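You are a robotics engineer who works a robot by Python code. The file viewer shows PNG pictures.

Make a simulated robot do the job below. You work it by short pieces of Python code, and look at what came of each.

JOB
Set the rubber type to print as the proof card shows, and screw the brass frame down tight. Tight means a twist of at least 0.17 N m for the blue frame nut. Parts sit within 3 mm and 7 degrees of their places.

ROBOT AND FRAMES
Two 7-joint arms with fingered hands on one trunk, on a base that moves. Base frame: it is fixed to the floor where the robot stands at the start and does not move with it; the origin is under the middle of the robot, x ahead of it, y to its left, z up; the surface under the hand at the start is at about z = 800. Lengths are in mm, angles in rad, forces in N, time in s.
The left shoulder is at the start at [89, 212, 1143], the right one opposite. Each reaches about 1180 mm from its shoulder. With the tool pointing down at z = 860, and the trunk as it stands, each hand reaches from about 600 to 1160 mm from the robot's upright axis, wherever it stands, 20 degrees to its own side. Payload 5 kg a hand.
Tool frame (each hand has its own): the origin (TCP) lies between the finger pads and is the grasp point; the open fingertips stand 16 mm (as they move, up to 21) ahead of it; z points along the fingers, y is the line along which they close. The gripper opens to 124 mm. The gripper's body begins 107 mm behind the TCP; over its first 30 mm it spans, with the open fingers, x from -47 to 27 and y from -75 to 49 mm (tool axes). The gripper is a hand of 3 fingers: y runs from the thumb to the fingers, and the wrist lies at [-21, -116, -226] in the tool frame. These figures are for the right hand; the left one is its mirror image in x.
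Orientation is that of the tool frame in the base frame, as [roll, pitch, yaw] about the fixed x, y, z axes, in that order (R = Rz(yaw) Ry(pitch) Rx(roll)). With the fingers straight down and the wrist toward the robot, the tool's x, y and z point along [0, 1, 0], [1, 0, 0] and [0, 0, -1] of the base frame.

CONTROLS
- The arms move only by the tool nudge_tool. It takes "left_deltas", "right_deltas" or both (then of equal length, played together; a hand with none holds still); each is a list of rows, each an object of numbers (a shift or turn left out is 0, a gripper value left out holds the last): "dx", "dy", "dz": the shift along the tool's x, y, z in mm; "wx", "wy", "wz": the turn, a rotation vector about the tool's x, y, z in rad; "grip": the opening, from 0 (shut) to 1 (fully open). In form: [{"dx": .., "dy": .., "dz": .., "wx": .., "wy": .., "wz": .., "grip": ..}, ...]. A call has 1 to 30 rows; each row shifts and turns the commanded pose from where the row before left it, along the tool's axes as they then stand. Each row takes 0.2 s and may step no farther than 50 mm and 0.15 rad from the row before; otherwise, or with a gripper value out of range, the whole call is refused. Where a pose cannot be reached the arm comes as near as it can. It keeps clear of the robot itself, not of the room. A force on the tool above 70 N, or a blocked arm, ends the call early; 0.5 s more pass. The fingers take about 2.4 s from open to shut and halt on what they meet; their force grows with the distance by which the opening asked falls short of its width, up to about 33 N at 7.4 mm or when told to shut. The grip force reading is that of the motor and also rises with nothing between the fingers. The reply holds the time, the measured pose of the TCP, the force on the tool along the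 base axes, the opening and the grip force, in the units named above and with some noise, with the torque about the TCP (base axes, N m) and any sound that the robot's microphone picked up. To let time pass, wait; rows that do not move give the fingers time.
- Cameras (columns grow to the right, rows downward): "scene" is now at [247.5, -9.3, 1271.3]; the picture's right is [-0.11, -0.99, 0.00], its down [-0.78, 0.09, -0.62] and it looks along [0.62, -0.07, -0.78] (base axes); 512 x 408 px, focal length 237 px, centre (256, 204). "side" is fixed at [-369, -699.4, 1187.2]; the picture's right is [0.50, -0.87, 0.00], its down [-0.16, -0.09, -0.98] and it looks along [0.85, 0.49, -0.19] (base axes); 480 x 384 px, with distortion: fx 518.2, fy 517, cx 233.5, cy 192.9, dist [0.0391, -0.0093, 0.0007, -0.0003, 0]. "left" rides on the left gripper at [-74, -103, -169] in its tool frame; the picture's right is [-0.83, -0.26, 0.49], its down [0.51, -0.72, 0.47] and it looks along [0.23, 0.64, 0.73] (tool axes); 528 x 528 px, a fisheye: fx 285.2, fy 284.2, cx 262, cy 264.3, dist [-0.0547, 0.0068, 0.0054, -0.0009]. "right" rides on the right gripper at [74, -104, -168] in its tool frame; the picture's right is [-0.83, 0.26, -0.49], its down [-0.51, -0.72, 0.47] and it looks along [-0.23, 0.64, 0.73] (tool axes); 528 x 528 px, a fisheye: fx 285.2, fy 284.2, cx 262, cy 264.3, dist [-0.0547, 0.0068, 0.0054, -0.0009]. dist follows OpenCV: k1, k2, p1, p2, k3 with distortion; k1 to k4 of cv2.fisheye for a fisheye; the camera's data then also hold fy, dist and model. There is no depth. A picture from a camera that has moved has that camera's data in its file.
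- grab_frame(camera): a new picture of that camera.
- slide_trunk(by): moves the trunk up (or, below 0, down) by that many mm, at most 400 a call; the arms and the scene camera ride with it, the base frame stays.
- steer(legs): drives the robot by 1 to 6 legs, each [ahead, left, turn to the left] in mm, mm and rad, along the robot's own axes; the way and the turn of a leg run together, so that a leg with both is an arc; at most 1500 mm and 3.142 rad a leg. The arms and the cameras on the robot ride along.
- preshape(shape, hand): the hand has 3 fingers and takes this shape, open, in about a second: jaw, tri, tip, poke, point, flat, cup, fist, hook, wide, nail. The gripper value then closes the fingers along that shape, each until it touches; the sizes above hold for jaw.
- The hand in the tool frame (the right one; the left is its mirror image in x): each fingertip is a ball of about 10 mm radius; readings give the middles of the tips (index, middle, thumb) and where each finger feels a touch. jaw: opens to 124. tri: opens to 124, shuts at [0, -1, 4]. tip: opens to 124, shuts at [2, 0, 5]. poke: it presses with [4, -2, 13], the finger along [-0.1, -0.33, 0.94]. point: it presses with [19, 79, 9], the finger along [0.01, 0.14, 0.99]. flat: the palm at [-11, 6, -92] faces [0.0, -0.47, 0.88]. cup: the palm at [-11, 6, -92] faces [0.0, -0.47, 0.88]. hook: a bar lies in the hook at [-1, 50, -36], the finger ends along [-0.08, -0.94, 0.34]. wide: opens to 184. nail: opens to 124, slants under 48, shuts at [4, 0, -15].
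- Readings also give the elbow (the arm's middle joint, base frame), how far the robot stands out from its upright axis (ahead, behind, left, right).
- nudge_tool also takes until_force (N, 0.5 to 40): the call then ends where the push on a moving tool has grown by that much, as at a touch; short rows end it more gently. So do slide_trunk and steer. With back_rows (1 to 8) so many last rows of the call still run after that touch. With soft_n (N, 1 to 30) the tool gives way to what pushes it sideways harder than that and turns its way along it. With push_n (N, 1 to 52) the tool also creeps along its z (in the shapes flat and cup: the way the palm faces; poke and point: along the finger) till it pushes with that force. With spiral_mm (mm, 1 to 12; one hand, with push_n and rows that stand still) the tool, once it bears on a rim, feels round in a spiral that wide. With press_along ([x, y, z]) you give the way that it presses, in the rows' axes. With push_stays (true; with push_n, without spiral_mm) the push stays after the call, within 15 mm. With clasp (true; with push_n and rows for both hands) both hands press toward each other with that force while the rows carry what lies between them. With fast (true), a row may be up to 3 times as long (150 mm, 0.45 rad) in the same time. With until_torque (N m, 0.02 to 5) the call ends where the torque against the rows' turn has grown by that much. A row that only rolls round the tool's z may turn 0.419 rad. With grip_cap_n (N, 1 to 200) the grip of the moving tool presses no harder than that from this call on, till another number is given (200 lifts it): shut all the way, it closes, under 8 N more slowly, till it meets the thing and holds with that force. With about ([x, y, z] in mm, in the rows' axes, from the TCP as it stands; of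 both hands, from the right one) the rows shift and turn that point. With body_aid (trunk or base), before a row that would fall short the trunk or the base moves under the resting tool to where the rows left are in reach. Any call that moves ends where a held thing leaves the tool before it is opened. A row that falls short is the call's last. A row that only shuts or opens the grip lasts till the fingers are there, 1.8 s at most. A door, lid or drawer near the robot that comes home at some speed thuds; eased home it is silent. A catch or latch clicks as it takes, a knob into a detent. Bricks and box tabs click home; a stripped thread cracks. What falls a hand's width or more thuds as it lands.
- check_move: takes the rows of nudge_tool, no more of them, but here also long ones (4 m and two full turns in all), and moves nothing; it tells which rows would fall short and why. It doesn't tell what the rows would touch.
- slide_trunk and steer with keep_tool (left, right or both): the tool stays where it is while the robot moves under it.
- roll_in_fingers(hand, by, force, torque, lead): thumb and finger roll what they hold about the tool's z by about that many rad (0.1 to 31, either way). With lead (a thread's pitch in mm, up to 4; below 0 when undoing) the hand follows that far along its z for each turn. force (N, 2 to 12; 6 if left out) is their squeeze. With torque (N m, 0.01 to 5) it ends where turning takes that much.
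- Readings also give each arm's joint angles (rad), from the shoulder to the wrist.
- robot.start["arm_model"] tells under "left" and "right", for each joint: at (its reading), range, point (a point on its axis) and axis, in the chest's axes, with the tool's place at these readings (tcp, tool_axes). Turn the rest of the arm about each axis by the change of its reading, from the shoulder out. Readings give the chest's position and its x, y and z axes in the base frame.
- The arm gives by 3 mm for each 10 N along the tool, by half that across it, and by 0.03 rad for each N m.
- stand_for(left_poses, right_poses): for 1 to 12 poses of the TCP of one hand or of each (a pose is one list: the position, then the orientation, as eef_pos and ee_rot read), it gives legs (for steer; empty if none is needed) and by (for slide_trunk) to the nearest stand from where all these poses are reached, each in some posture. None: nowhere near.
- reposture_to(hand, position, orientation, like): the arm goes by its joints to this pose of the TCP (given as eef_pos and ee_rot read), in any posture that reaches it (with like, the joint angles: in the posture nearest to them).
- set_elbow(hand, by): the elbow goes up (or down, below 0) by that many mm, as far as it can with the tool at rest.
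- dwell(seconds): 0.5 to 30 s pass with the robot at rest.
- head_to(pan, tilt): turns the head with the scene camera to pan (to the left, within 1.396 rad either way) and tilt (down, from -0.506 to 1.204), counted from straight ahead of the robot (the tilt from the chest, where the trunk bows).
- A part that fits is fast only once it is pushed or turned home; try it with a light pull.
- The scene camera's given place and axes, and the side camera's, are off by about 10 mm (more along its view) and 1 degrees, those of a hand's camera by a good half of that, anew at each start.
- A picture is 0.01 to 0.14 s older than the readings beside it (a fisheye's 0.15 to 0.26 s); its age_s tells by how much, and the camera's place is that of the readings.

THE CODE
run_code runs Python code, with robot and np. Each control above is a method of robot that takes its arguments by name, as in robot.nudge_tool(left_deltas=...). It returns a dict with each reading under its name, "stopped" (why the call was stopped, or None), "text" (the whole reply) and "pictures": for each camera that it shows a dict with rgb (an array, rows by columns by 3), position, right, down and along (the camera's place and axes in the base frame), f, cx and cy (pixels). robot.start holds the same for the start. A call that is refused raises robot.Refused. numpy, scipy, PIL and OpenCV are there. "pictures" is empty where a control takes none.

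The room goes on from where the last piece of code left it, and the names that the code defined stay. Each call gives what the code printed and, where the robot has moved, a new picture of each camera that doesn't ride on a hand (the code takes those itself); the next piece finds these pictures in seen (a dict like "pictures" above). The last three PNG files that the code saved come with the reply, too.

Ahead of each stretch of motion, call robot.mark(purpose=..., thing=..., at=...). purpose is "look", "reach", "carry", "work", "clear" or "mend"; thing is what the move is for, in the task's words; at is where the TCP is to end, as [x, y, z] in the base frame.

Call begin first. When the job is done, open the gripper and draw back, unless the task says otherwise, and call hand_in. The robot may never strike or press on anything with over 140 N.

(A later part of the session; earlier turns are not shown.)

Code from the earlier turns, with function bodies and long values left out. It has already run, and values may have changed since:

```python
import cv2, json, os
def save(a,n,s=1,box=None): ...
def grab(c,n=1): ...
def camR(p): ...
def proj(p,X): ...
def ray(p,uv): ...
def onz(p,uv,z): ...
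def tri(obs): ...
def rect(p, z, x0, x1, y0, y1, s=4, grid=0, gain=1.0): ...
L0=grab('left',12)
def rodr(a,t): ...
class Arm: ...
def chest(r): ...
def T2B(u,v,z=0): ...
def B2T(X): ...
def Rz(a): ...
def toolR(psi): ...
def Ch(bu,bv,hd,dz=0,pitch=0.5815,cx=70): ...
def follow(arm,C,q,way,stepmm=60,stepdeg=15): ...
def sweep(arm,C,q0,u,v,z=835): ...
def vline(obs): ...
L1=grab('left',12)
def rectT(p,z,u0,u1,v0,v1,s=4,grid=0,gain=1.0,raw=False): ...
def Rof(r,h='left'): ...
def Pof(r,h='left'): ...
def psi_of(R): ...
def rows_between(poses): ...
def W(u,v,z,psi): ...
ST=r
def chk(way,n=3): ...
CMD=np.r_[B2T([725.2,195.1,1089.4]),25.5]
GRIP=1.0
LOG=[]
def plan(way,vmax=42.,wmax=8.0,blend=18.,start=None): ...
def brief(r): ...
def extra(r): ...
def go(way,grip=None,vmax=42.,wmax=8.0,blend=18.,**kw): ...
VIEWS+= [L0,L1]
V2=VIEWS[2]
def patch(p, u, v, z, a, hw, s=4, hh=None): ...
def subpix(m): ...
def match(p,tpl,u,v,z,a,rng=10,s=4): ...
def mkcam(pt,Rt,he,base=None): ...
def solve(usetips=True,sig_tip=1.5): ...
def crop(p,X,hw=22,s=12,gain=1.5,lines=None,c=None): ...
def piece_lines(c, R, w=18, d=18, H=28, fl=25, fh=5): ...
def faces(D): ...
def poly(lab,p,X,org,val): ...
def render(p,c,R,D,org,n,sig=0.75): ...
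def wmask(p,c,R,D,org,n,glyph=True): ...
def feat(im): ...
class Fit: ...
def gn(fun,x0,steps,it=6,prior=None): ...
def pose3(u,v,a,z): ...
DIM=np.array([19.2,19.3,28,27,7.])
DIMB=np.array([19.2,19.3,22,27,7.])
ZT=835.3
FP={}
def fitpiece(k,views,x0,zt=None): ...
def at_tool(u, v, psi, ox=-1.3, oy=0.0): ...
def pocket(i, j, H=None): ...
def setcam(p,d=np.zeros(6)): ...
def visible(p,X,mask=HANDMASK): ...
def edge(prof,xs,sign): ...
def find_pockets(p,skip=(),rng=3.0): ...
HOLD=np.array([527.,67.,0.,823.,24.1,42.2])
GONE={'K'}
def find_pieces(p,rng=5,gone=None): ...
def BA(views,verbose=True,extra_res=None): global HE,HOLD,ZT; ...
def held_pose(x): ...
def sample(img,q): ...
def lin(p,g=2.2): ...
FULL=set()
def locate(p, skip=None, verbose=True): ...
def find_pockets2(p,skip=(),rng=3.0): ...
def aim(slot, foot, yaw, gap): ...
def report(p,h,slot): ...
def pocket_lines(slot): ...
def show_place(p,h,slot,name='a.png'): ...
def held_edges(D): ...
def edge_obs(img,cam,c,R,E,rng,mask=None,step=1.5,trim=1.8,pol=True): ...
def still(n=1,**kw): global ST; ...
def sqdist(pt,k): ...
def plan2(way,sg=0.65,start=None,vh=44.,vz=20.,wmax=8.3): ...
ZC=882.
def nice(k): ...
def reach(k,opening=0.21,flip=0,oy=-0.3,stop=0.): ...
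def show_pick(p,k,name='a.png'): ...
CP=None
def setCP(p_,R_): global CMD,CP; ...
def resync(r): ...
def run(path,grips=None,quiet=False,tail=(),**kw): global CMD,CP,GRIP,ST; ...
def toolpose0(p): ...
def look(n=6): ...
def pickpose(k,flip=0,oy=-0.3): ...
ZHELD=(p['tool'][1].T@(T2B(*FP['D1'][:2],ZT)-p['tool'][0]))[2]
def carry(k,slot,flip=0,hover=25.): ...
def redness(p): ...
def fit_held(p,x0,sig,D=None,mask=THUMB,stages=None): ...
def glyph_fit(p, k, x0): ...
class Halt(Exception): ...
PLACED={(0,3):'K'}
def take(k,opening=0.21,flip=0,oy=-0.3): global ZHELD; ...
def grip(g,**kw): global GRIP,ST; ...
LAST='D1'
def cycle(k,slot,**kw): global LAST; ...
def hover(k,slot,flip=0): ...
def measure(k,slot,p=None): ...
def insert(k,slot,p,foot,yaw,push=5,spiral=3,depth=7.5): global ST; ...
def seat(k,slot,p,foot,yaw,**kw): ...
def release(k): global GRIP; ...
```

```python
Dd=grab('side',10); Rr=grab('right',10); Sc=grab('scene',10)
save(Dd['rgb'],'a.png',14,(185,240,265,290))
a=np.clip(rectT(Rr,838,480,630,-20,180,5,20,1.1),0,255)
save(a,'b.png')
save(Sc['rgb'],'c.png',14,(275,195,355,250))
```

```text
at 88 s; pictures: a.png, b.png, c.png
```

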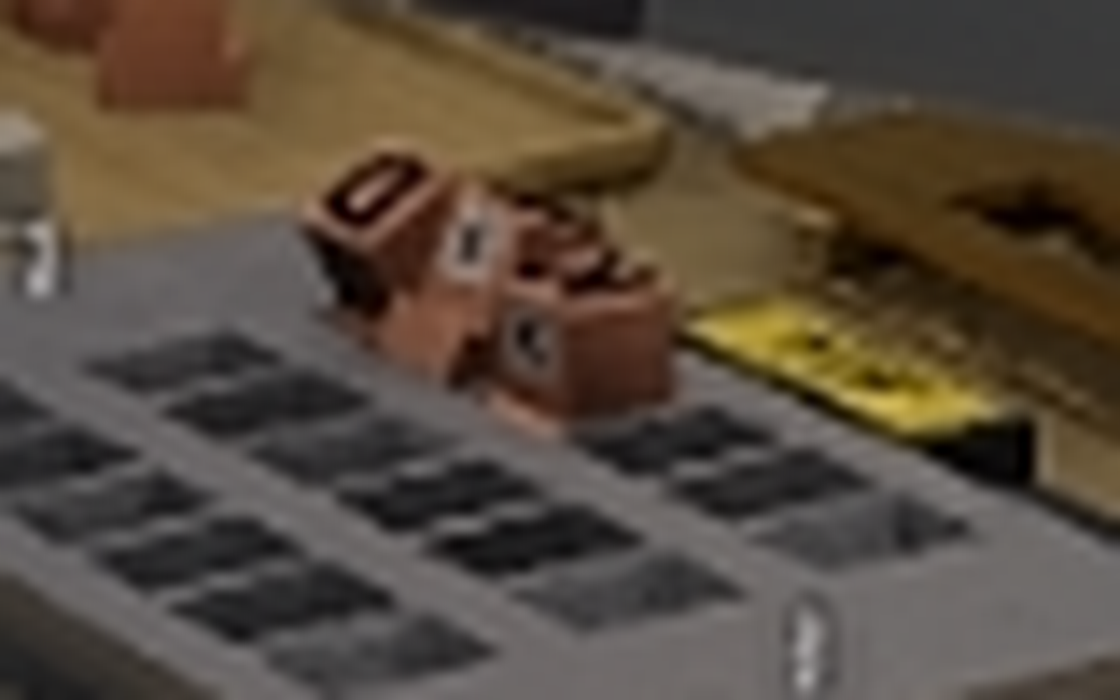

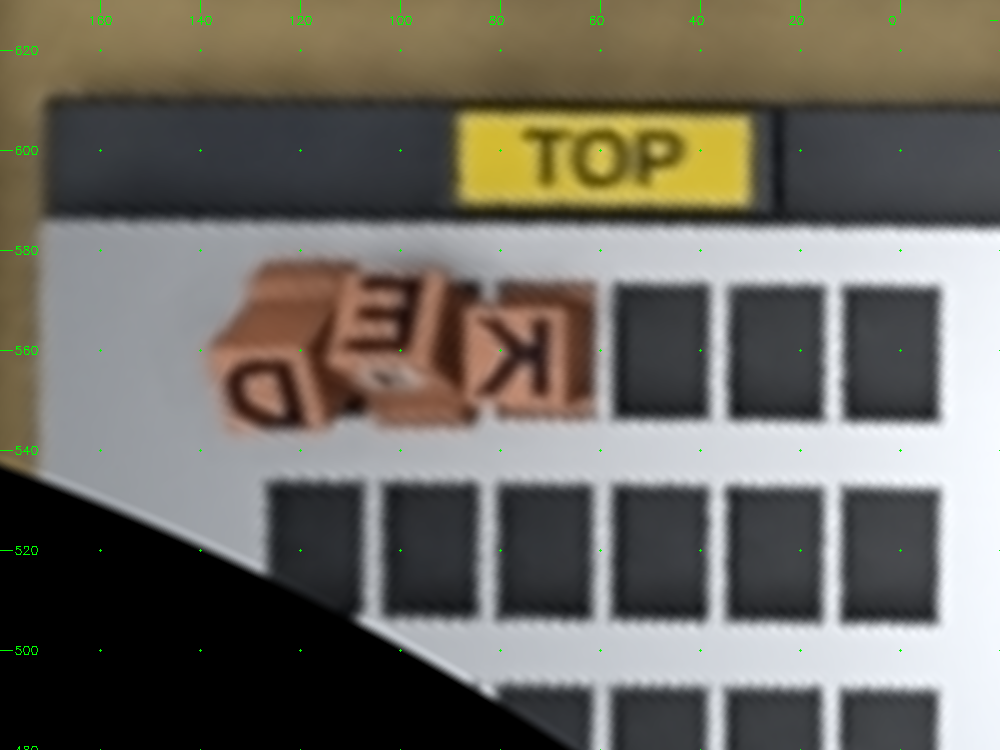

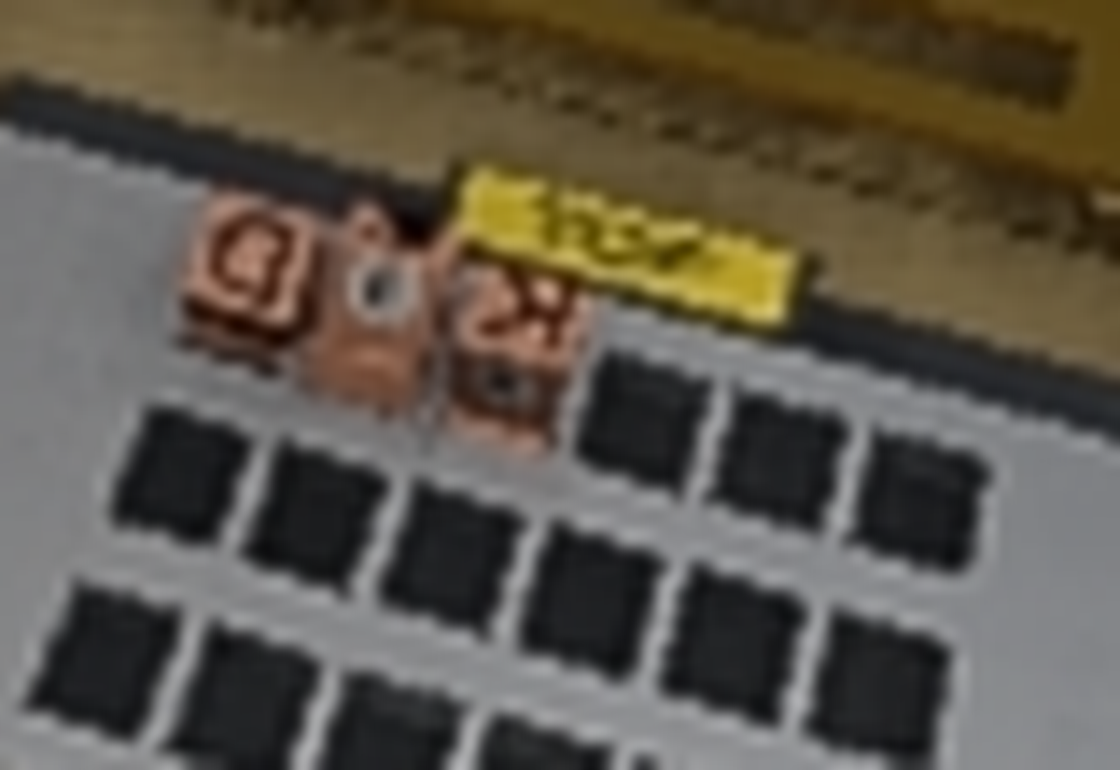

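```python
for c,l in LOG:
    if l['left_finger_force']<1: print(l['left_finger_gap'],l['left_fingertips'][::2],l.get('left_touch'))
k='P'; GONE.add(k); LAST=k
p=locate(look()); ZHELD=(p['tool'][1].T@(T2B(*FP[k][:2],ZT)-p['tool'][0]))[2]; print(ZHELD)
save(crop(p,None,90,5,1.6,c=(280,322)),'c.png')
ZC=886.
FULL|={(0,5),(0,4)}
PM=hover('P',(0,0))
save(crop(VIEWS[-1],None,110,4.5,1.6,c=(250,360)),'b.png')
```

```text
32.5 [[-2.3, 27.3, 4.4], [-0.2, -27.8, 4.5]] None
32.6 [[-2.3, 27.3, 4.4], [-0.2, -27.8, 4.5]] None
32.6 [[-2.3, 27.3, 4.4], [-0.2, -27.8, 4.5]] None
20.2 [[-1.2, 19.4, 4.9], [-0.3, -22.2, 2.0]] [None, None, [-6.5, -26.3, 16.9]]
25.1 [[-1.6, 22.1, 4.5], [0.3, -23.5, 4.1]] None
21.2 [[-1.8, 20.1, 4.8], [-1.2, -19.5, 3.5]] [None, None, [-3.8, -20.2, 12.5]]
27.6 [[-1.8, 23.2, 4.5], [0.5, -23.9, 3.1]] None
19.7 [[-1.9, 20.0, 5.5], [0.5, -19.2, 3.0]] [[-1.1, 12.1, 5.2], None, None]
25.9 [[-1.4, 23.2, 6.1], [0.4, -22.5, 3.1]] None
located by 0 pockets 8 pieces: true-cmd [ 0.44 -1.16 -1.16 -0.44] meas-cmd [ 2.4  0.5 -1.3] rms 0.11
-1.363942724724576
t 92.4 meas [567.7   7.9 870.1] psi 3.1 tilt [-0.4 -0.4] | cmd [567.6   7.  871.3   3.2] | F [-0.5 -0.6 -0.6] gap 12.2 gf 12.1 elbow [ 321.  447. 1091.] stop None {'left_touch': [[-1.6, 7.9, 4.7], None, [0.3, -10.3, 3.4]]}
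located by 12 pockets 0 pieces: true-cmd [-1.01  2.28  0.21 -0.19] meas-cmd [ 0.1  0.9 -1.2] rms 0.03
held [-1.21 -0.57 -1.15  2.05 -1.66  5.23] foot [-1.96 -1.59 26.52] med 0.16 | foot-pocket [-2.67  1.66 25.04] yaw -2.0 lean [2.2 1.9]
  glyph [-0.9 -0.5  5.2] 0.91
at 92 s; pictures: scene, side, c.png, a.png, b.png
```

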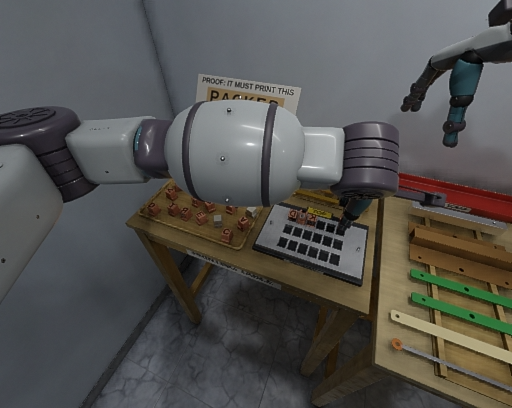

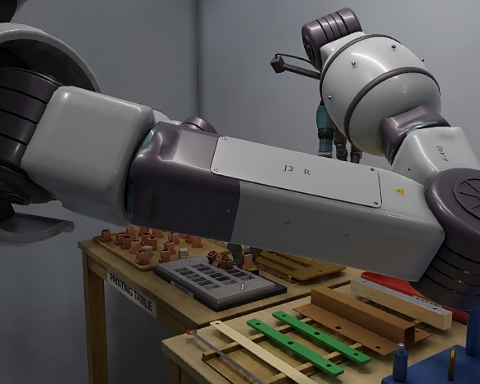

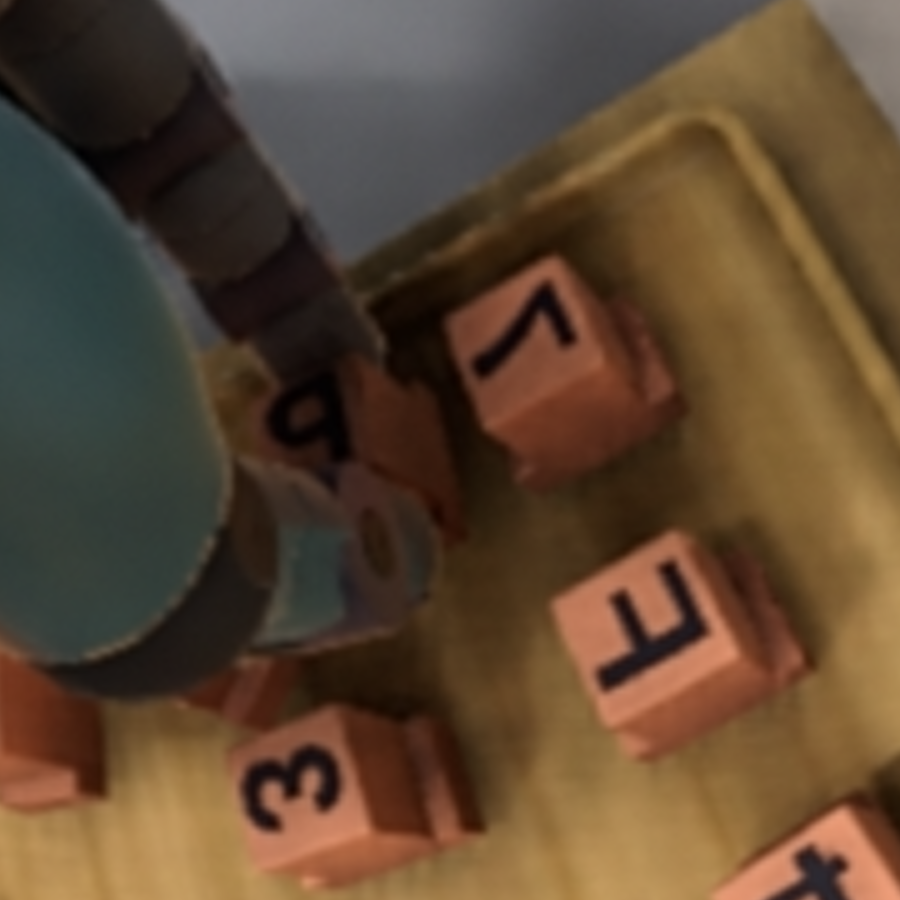

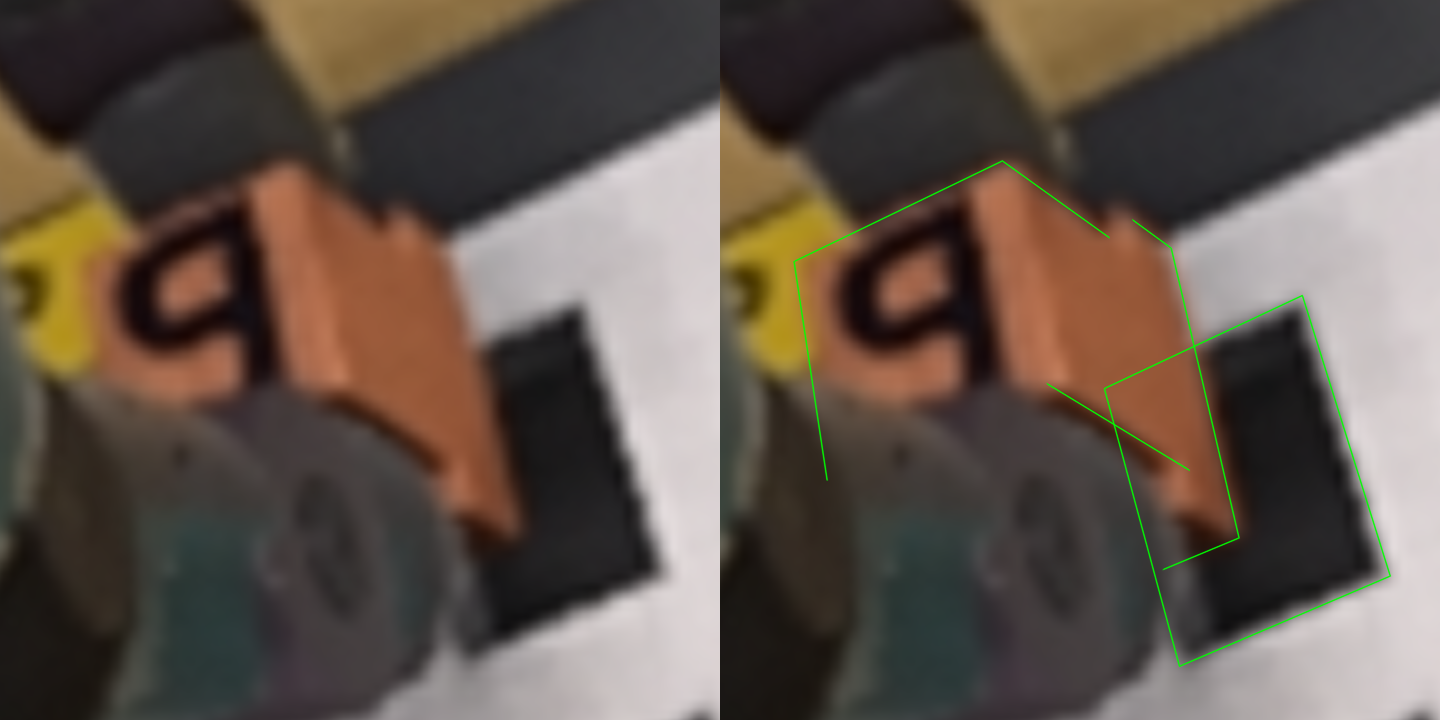

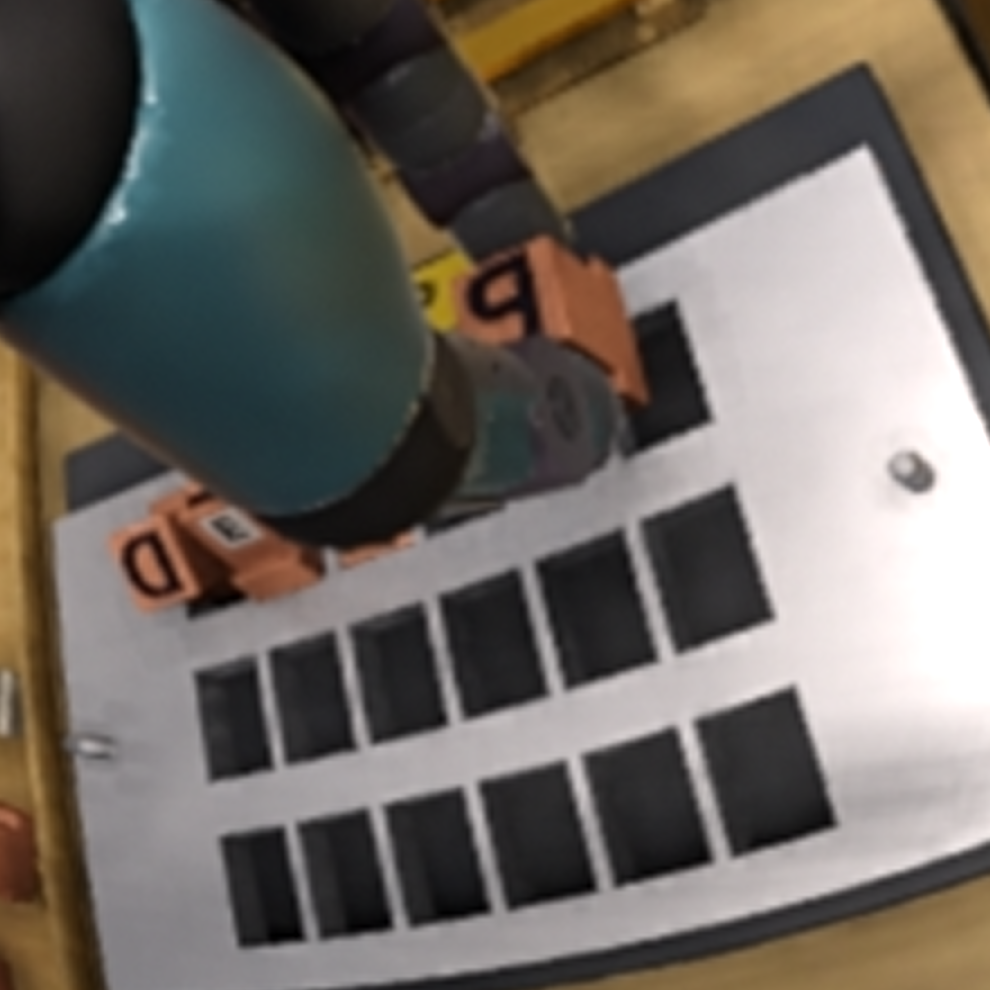

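```python
def seat(k,slot,p,foot,yaw,depth=5.,**kw):
    global FZ
    r=insert(k,slot,p,foot,yaw,depth=depth,**kw)
    q=locate(look(4),verbose=False); fz=q['true'][2]-foot[2]-HOLD[3]; FZ=fz
    off=B2T(q['tool'][0]+q['tool'][1]@np.array([foot[0],foot[1],foot[2]]))-pocket(*slot)
    print('  foot by vision',off.round(1),'n',len(q['pk']),len(q['obs']))
    save(crop(q,None,70,6,1.6,c=(275,322)),'b.png')
    if fz>-3: raise Halt('not seated')
    FULL.add(slot); PLACED[slot]=k
    return off
def release(k,opening=0.22,off=None):
    robot.mark(purpose='clear',thing=nice(k),at=list(T2B(CMD[0],CMD[1],ZC)))
    up=max(-5.5-FZ,0)
    if up>1: r=run([CMD,CMD+[0,0,up,0]],tail=[dict(grip=opening)],quiet=True)
    else: r=grip(opening)
    print('  released gap',r['left_finger_gap'],'touch',r.get('left_touch'),r['left_fingertips'][::2],r['left_contact_force'])
    if r.get('left_touch') and any(t is not None for t in r['left_touch']): raise Halt('still touching')
    return r
seat('P',(0,0),*PM)
release('P',0.22)
p=locate(look()); save(crop(p,None,70,6,1.6,c=(275,322)),'c.png')
Dd=grab('side',10); save(Dd['rgb'],'a.png',14,(185,240,265,290))
```

```text
t 94.7 meas [570.3   7.  841.6] psi 4.7 tilt [-0.1 -0.5] | cmd [569.8   6.  841.4   4.9] | F [-0.1  0.5  0. ] gap 12.2 gf 11.9 elbow [ 322.  446. 1078.] stop None
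   straight in took 2.3 s, went None touch [[-1.7, 7.7, 5.4], None, [0.4, -11.8, 4.0]] {}
  foot by vision [-0.7 -0.1 -4.2] n 8 0
  grip gap 27.4 gf 0.1 touch None tips [[-0.9, 24.2, 4.6], [-0.6, -23.6, 3.6]] F [-0.1, 0.8, 0.7]
  released gap 27.4 touch None [[-0.9, 24.2, 4.6], [-0.6, -23.6, 3.6]] [-0.1, 0.8, 0.7]
located by 8 pockets 0 pieces: true-cmd [-1.4   1.44  0.02 -0.16] meas-cmd [0.4 1.  0.2] rms 0.04
at 96 s; pictures: scene, side, b.png, c.png, a.png
```

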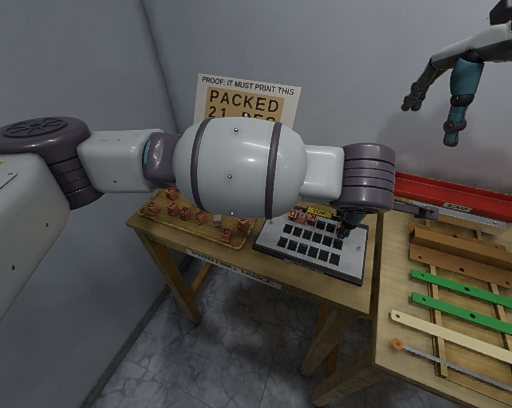

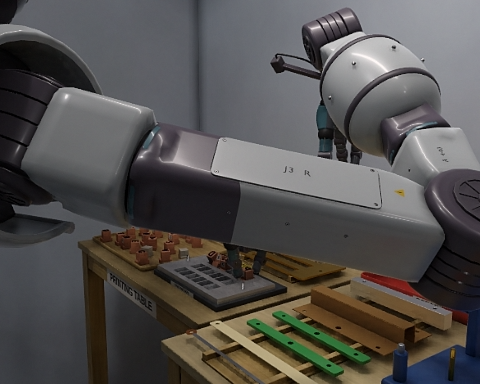

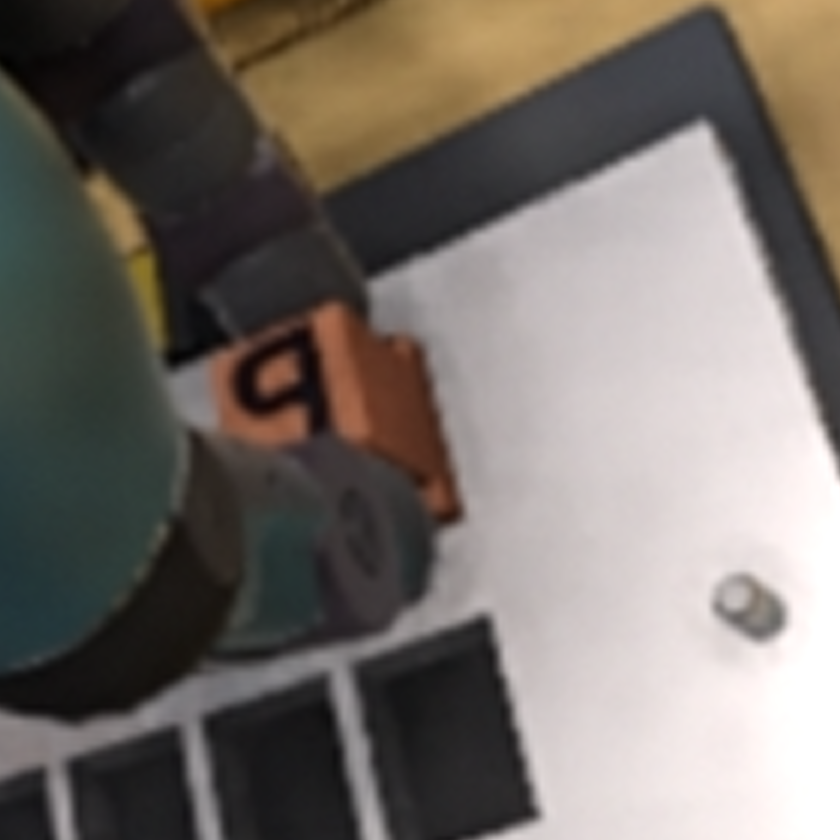

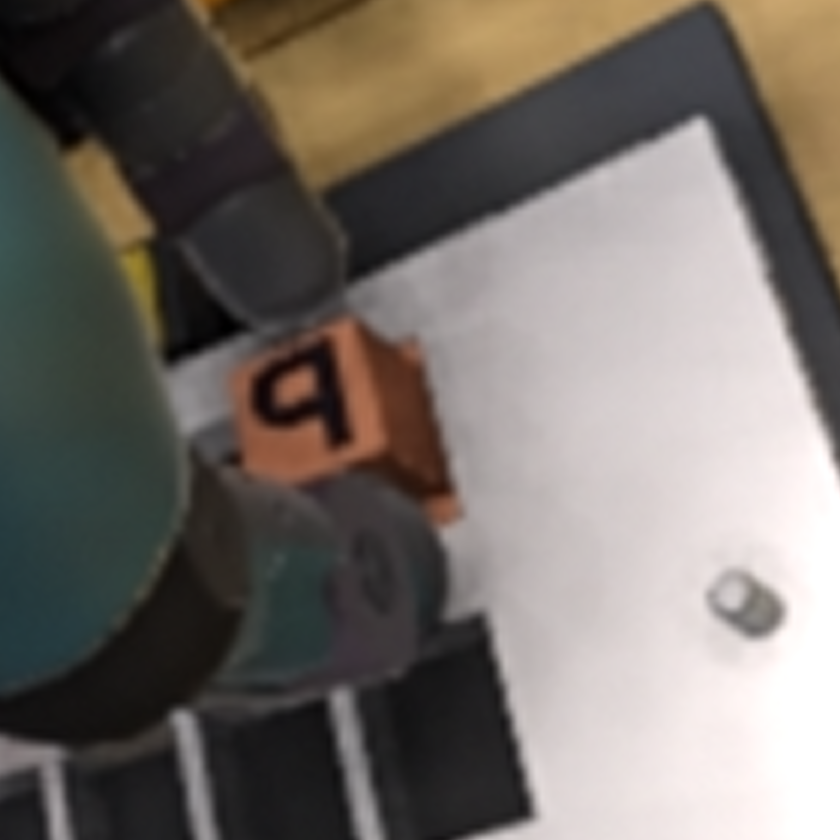

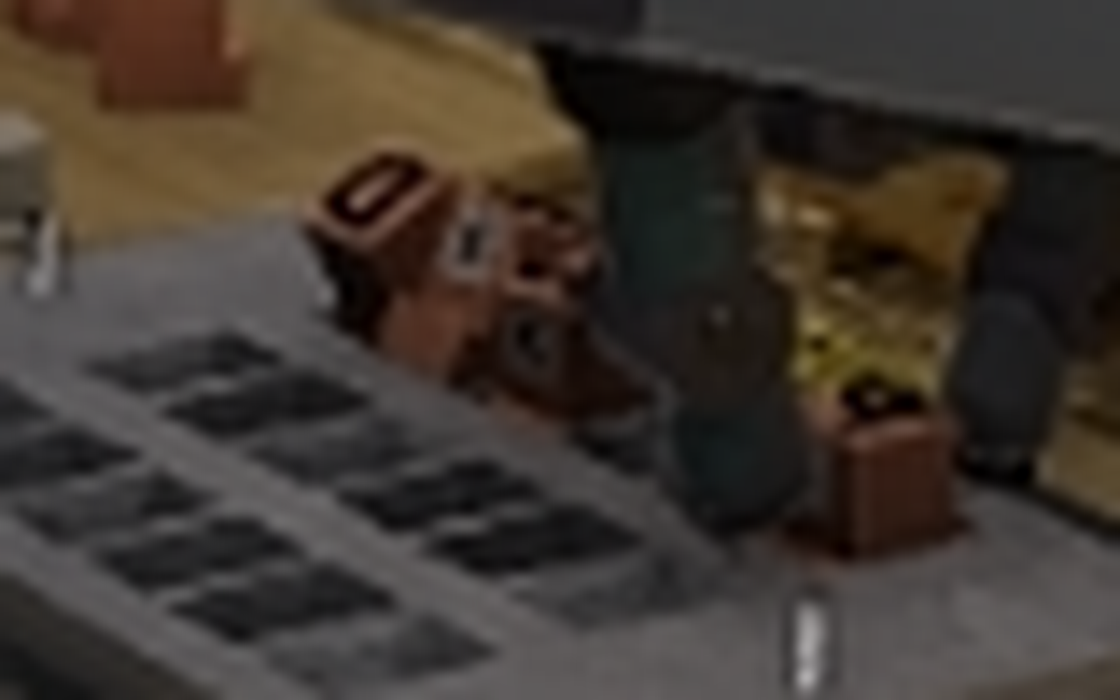

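```python
def take(k,opening=0.215,flip=0,oy=-0.3):
    global ZHELD
    r=reach(k,opening,flip,oy)
    if r['stopped']: raise Halt('reach stopped')
    t=pickpose(k,flip,oy); u,v,a=FP[k]; X=T2B(u,v,ZT-(6 if k[0]=='b' else 0))
    p=look(4); clear=p['f32'][300:420,300:420].std()>12
    if clear: locate(p,verbose=False)
    else: VIEWS.pop(); setcam(p)
    ok=clear and len(p['obs'])+len(p['pk'])>=3
    pt,Rt=p['tool'] if ok else ((CP[0]+Pof(r))/2,Rof(r))
    x=Rt.T@(X-pt); want=W(*t)[1].T@(X-W(*t)[0]); e=x-want
    print('  camera',('ok' if ok else 'blind'),k,'in tool',x.round(1))
    if np.abs(e).max()>4 or np.linalg.norm(r['left_contact_force'])>4 or r.get('left_touch'): raise Halt('off at pick')
    if abs(e[2])>1.5 or abs(e[0])>2.5 or abs(e[1])>2.8:
        setCP(CP[0]-Rt@e,CP[1]); r=run([CMD,t],tail=[dict(grip=0.)],grip_cap_n=12); x=want
    else: r=grip(0,grip_cap_n=12)
    ZHELD=x[2]; tc=r.get('left_touch'); GONE.add(k)
    if not tc or tc[0] is None or tc[2] is None or not 17.5<tc[0][1]-tc[2][1]<22.5: raise Halt('bad grip')
take('C1'); LAST='C1'
robot.mark(purpose='carry',thing=nice('C1'),at=list(T2B(568,55,840)))
run(plan2([(CMD[0],CMD[1],ZC,CMD[3]),(572,165,ZC,8)]))
VM=locate(look(8)); save(crop(VM,T2B(568,110,830),55,9,1.6),'c.png')
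tg=aim((0,2),[-1.5,0,27.7+ZHELD],3.5,25); run(plan2([(tg[0],tg[1],ZC,tg[3]),tg]))
seat('C1',(0,2),*measure('C1',(0,2)))
release('C1')
```

```text
t 100.4 meas [569.9 475.6 830.1] psi 45.3 tilt [-0.3 -0.3] | cmd [567.  476.4 831.1  46. ] | F [-0.1 -0.4 -0.3] gap 27.4 gf 0.0 elbow [  88.  626. 1091.] stop None {}
  camera ok C1 in tool [-1.  -0.2 -0.7]
  grip gap 17.9 gf 12.4 touch [[-2.9, 10.7, 4.8], None, [-0.4, -9.3, 3.2]] tips [[-1.8, 18.5, 5.5], [0.1, -17.0, 3.1]] F [0.1, -0.4, 0.6]
t 104.8 meas [572.3 165.6 885.6] psi 7.8 tilt [-0.1 -0. ] | cmd [572. 165. 886.   8.] | F [0.2 0.1 0.7] gap 17.9 gf 11.9 elbow [ 229.  552. 1106.] stop None {'left_touch': [[-2.6, 11.5, 4.2], None, [-0.5, -9.2, 2.8]]}
located by 14 pockets 5 pieces: true-cmd [ 0.15  0.59 -1.04 -0.09] meas-cmd [ 0.3  0.6 -0.4] rms 0.05
t 106.5 meas [566.2  55.7 871.4] psi 2.9 tilt [-0.1 -0.4] | cmd [567.8  54.9 872.    3.2] | F [ 1.2 -0.2 -0.2] gap 17.9 gf 12.0 elbow [ 292.  483. 1090.] stop None {'left_touch': [[-2.6, 10.1, 3.8], None, [-0.6, -9.0, 3.1]]}
located by 13 pockets 1 pieces: true-cmd [-1.26  0.86 -0.88 -0.24] meas-cmd [-1.6  0.7 -0.6] rms 0.05
held [-1.2   1.82 -0.98 -0.57 -2.76  5.27] foot [-2.55  2.03 26.69] med 0.31 | foot-pocket [ 0.8  -0.23 24.41] yaw -2.0 lean [-0.6  3.1]
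  glyph [-0.5  2.4  4.5] 0.95
t 111.7 meas [566.1  54.9 848. ] psi 4.4 tilt [ 0.1 -0.3] | cmd [566.1  54.9 848.    4.4] | F [ 0.1 -0.4  0.2] gap 18.4 gf 11.8 elbow [ 287.  483. 1078.] stop stopped in row 1 (left hand): it sank and bears again, or is held from two sides; the commanded pose is now the measured one
   rim at 20.0, spiral took 5.2 s, went [-0.6, 0.5, -16.0] touch [[-1.7, 11.7, 4.1], None, [-1.9, -9.0, 3.7]] {}
  foot by vision [-1.6 -0.7 -0.2] n 7 0
Traceback (most recent call last):
  File "code44", line 25, in <module>
    seat('C1',(0,2),*measure('C1',(0,2)))
    ~~~~^^^^^^^^^^^^^^^^^^^^^^^^^^^^^^^^^
  File "code43", line 9, in seat
    if fz>-3: raise Halt('not seated')
              ^^^^^^^^^^^^^^^^^^^^^^^^
Halt: not seated
at 112 s; pictures: scene, side, c.png, a.png, b.png
```

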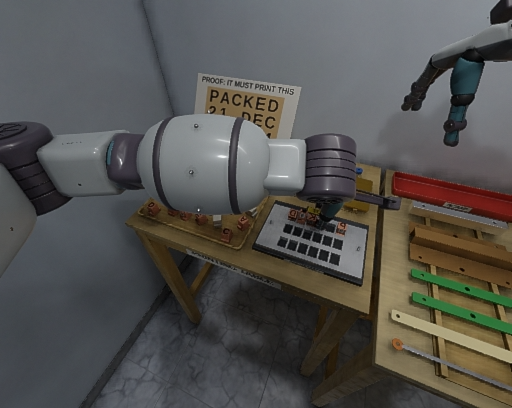

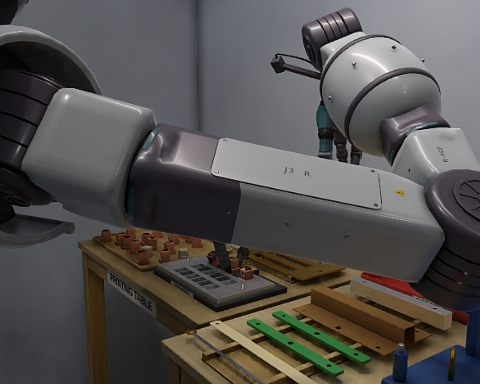

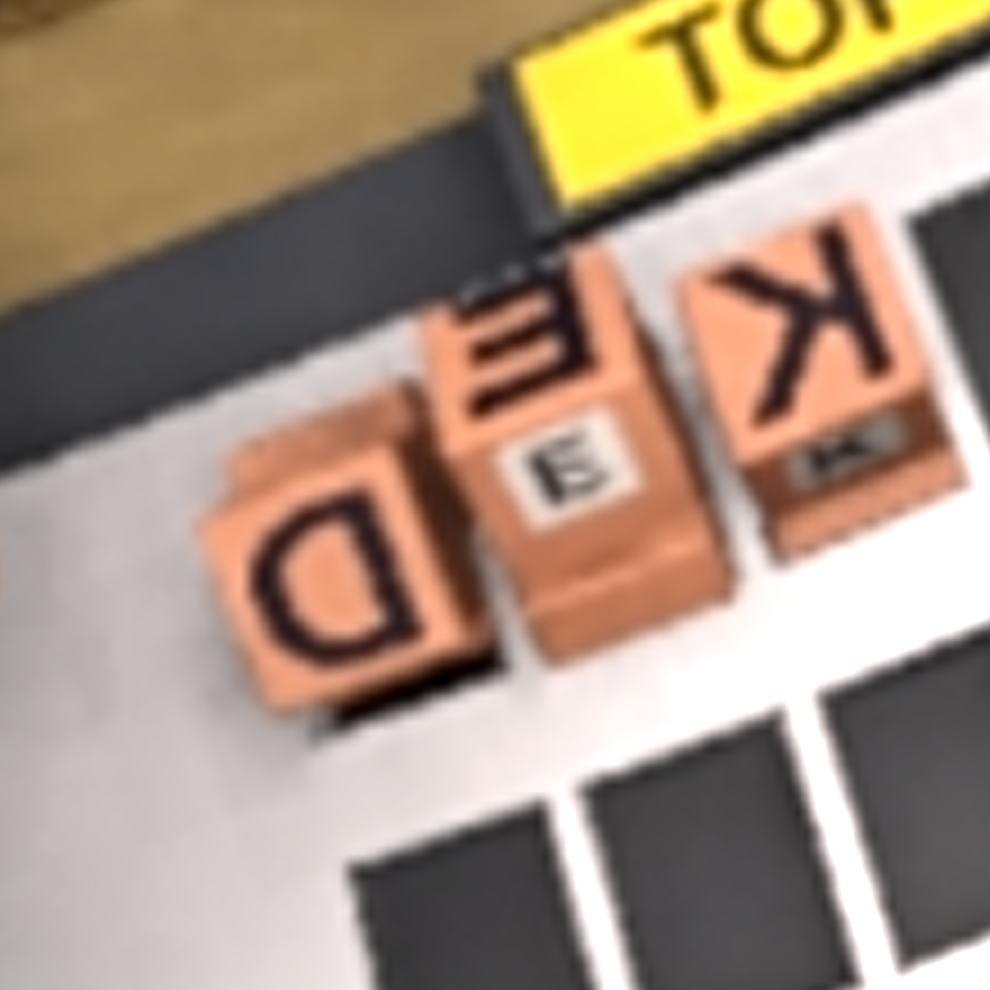

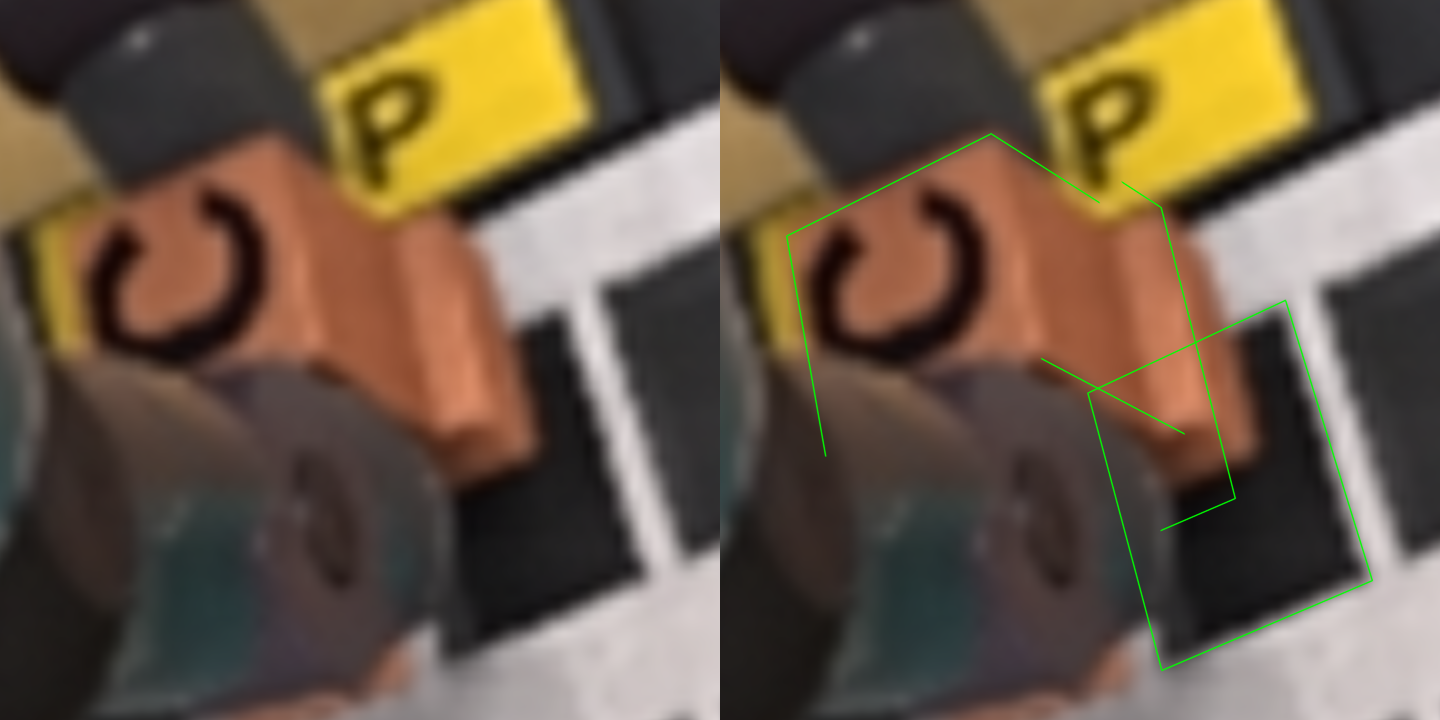

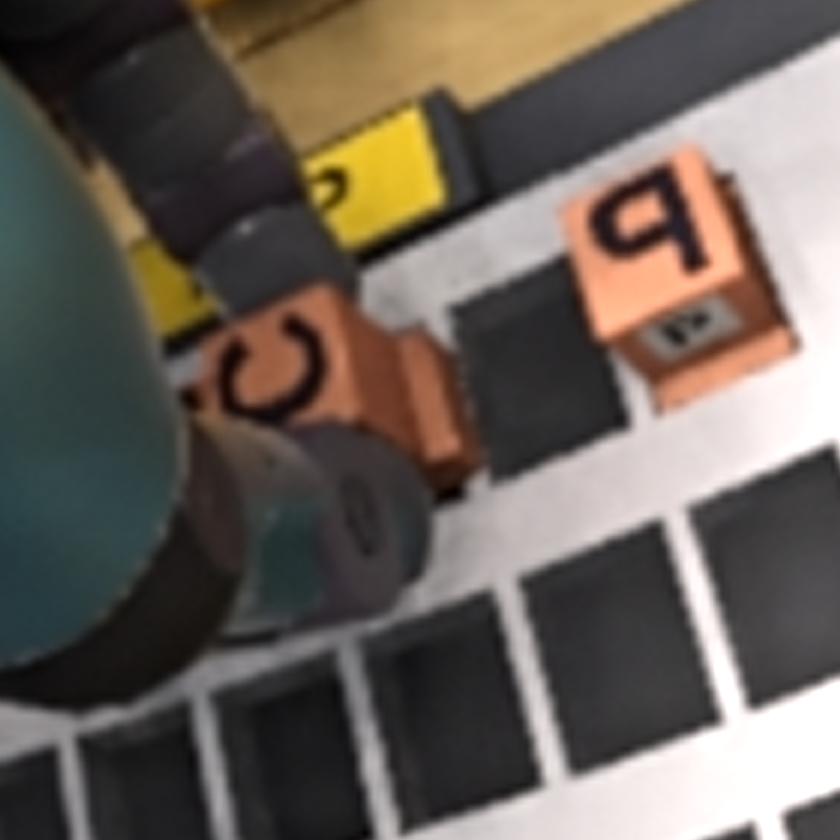

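```python
rem=['A1','C2','E2','D2','b2','1','2','4','b1','A3','V','A2','J','C1']
tiles=[]
for k in rem:
    u,v,a=FP[k]; D=DIMB if k[0]=='b' else DIM; z=ZT-(DIM[2]-D[2])
    es=[]
    for da in (0,90):
        x,e=fitpiece(k,[L1,V2] if k!='4' else [L0,L1],[u,v,a+da]); es.append(round(e*1000,1))
    X=T2B(u,v,z); best=None
    for q in VIEWS[:(None if k!='C1' else -4)]:
        if 'tool' not in q or (not q.get('obs') and not q.get('pk')): continue
        if not visible(q,np.array([T2B(u+x,v+y,z) for x in(-14,14) for y in(-14,14)])): continue
        d=X-q['position']; sc=-d[2]/np.linalg.norm(d)**2*(-d[2]/np.linalg.norm(d))
        if best is None or sc>best[0]: best=(sc,q)
    t=np.clip(patch(best[1],u,v,z,a,22,6)*1.6,0,255).astype(np.uint8).copy(); cv2.putText(t,k,(4,20),0,0.7,(0,255,0),2); tiles.append(t)
    print(k,'fit error as assumed / turned 90:',es)
tiles.append(np.zeros_like(tiles[0]))
save(np.vstack([np.hstack(tiles[i:i+5]) for i in (0,5,10)]),'a.png')
Rr=grab('right',8); save(rectT(Rr,838,480,630,-20,180,5,20,1.1),'b.png')
```

```text
A1 fit error as assumed / turned 90: [np.float64(11.8), np.float64(14.6)]
C2 fit error as assumed / turned 90: [np.float64(14.8), np.float64(13.9)]
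E2 fit error as assumed / turned 90: [np.float64(13.5), np.float64(14.2)]
D2 fit error as assumed / turned 90: [np.float64(11.6), np.float64(13.1)]
b2 fit error as assumed / turned 90: [np.float64(10.2), np.float64(10.7)]
1 fit error as assumed / turned 90: [np.float64(10.3), np.float64(12.0)]
2 fit error as assumed / turned 90: [np.float64(12.1), np.float64(14.1)]
4 fit error as assumed / turned 90: [np.float64(11.1), np.float64(12.3)]
b1 fit error as assumed / turned 90: [np.float64(11.3), np.float64(12.0)]
A3 fit error as assumed / turned 90: [np.float64(14.7), np.float64(15.7)]
V fit error as assumed / turned 90: [np.float64(9.9), np.float64(12.6)]
A2 fit error as assumed / turned 90: [np.float64(12.6), np.float64(13.0)]
J fit error as assumed / turned 90: [np.float64(11.1), np.float64(15.0)]
C1 fit error as assumed / turned 90: [np.float64(12.5), np.float64(12.5)]
at 112 s; pictures: a.png, b.png
```

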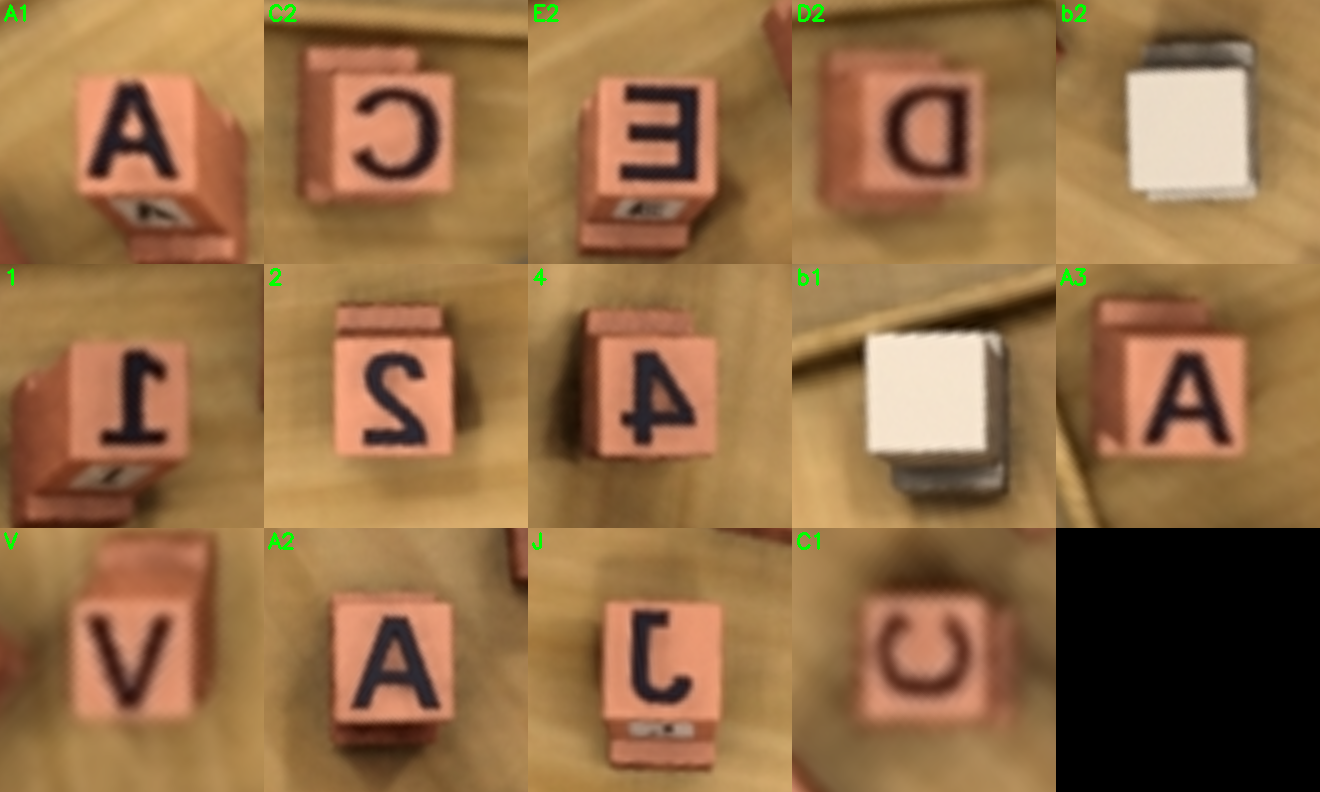

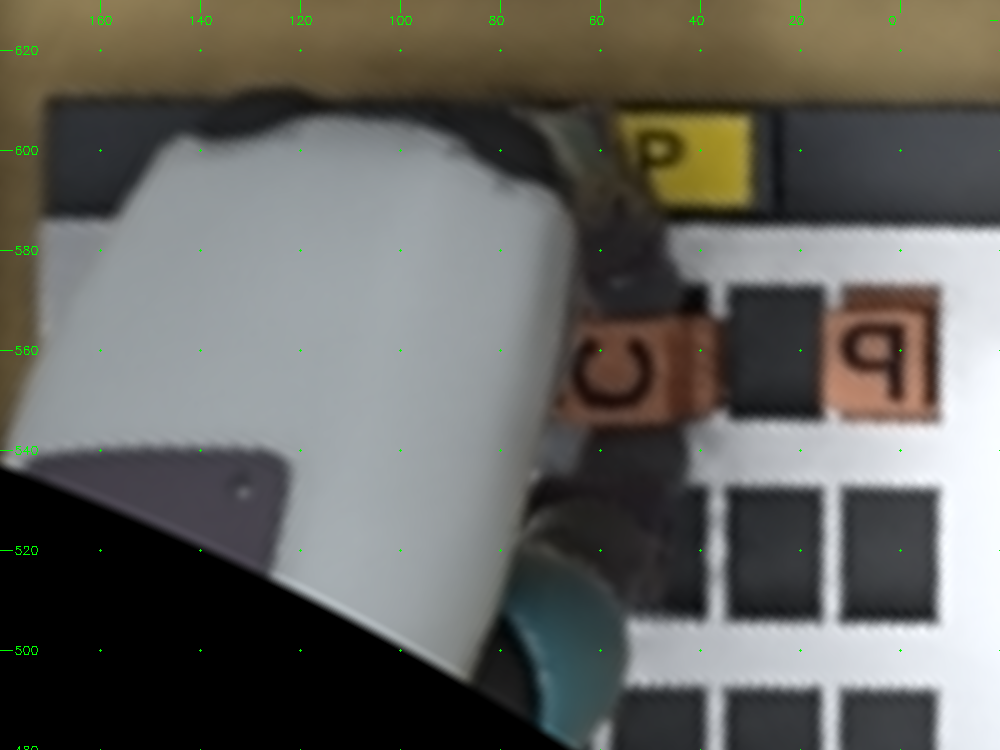

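```python
robot.mark(purpose='mend',thing=nice('C1'),at=list(T2B(488,-24,848)))
su,sv=at_tool(488,-25,49,-1.2,1.8)
run(plan2([(CMD[0],CMD[1]-0.8,882,CMD[3]),(su,sv,876,49),(su,sv,853,49)]))
p=locate(look()); save(crop(p,None,70,6,1.6,c=(275,322)),'a.png')
r=run([CMD]+[CMD+[0,0,-d,0] for d in (2,3.5,5,6.5,8,9.5)],until_force=2.5)
r=grip(0.27)
p=locate(look()); VC=p; save(crop(p,None,70,6,1.6,c=(275,322)),'b.png')
```

```text
t 114.2 meas [485.9 -26.1 851.7] psi 49.1 tilt [0.1 0.1] | cmd [485.9 -25.6 853.   49. ] | F [ 0.1 -0.4 -0.2] gap 16.3 gf 11.8 elbow [ 379.  338. 1149.] stop None {'left_touch': [[-2.2, 9.9, 4.1], None, [-1.3, -8.7, 5.0]]}
located by 0 pockets 0 pieces: true-cmd [-0.03 -0.25 -0.65  0.03] meas-cmd [-0.1 -0.5 -1.3] rms 0.00
t 115.6 meas [485.2 -25.9 848. ] psi 49.1 tilt [0.1 0.1] | cmd [485.9 -25.6 848.   49. ] | F [-0.1  0.3 -0.1] gap 16.3 gf 12.0 elbow [ 379.  340. 1147.] stop stopped in row 5 (left hand): the force on the tool changed by as much as was asked; the commanded pose now lies on the row's line, as far along as the tool got {'left_touch': [[-2.4, 10.7, 4.3], None, [-0.8, -9.2, 4.3]]}
  grip gap 33.7 gf 0.1 touch None tips [[-0.9, 26.0, 5.9], [-0.3, -27.5, 3.4]] F [0.3, -0.7, 0.1]
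located by 0 pockets 0 pieces: true-cmd [-0.27 -0.2  -0.15  0.03] meas-cmd [-0.5 -0.4 -0.3] rms 0.00
at 117 s; pictures: scene, side, a.png, b.png
```

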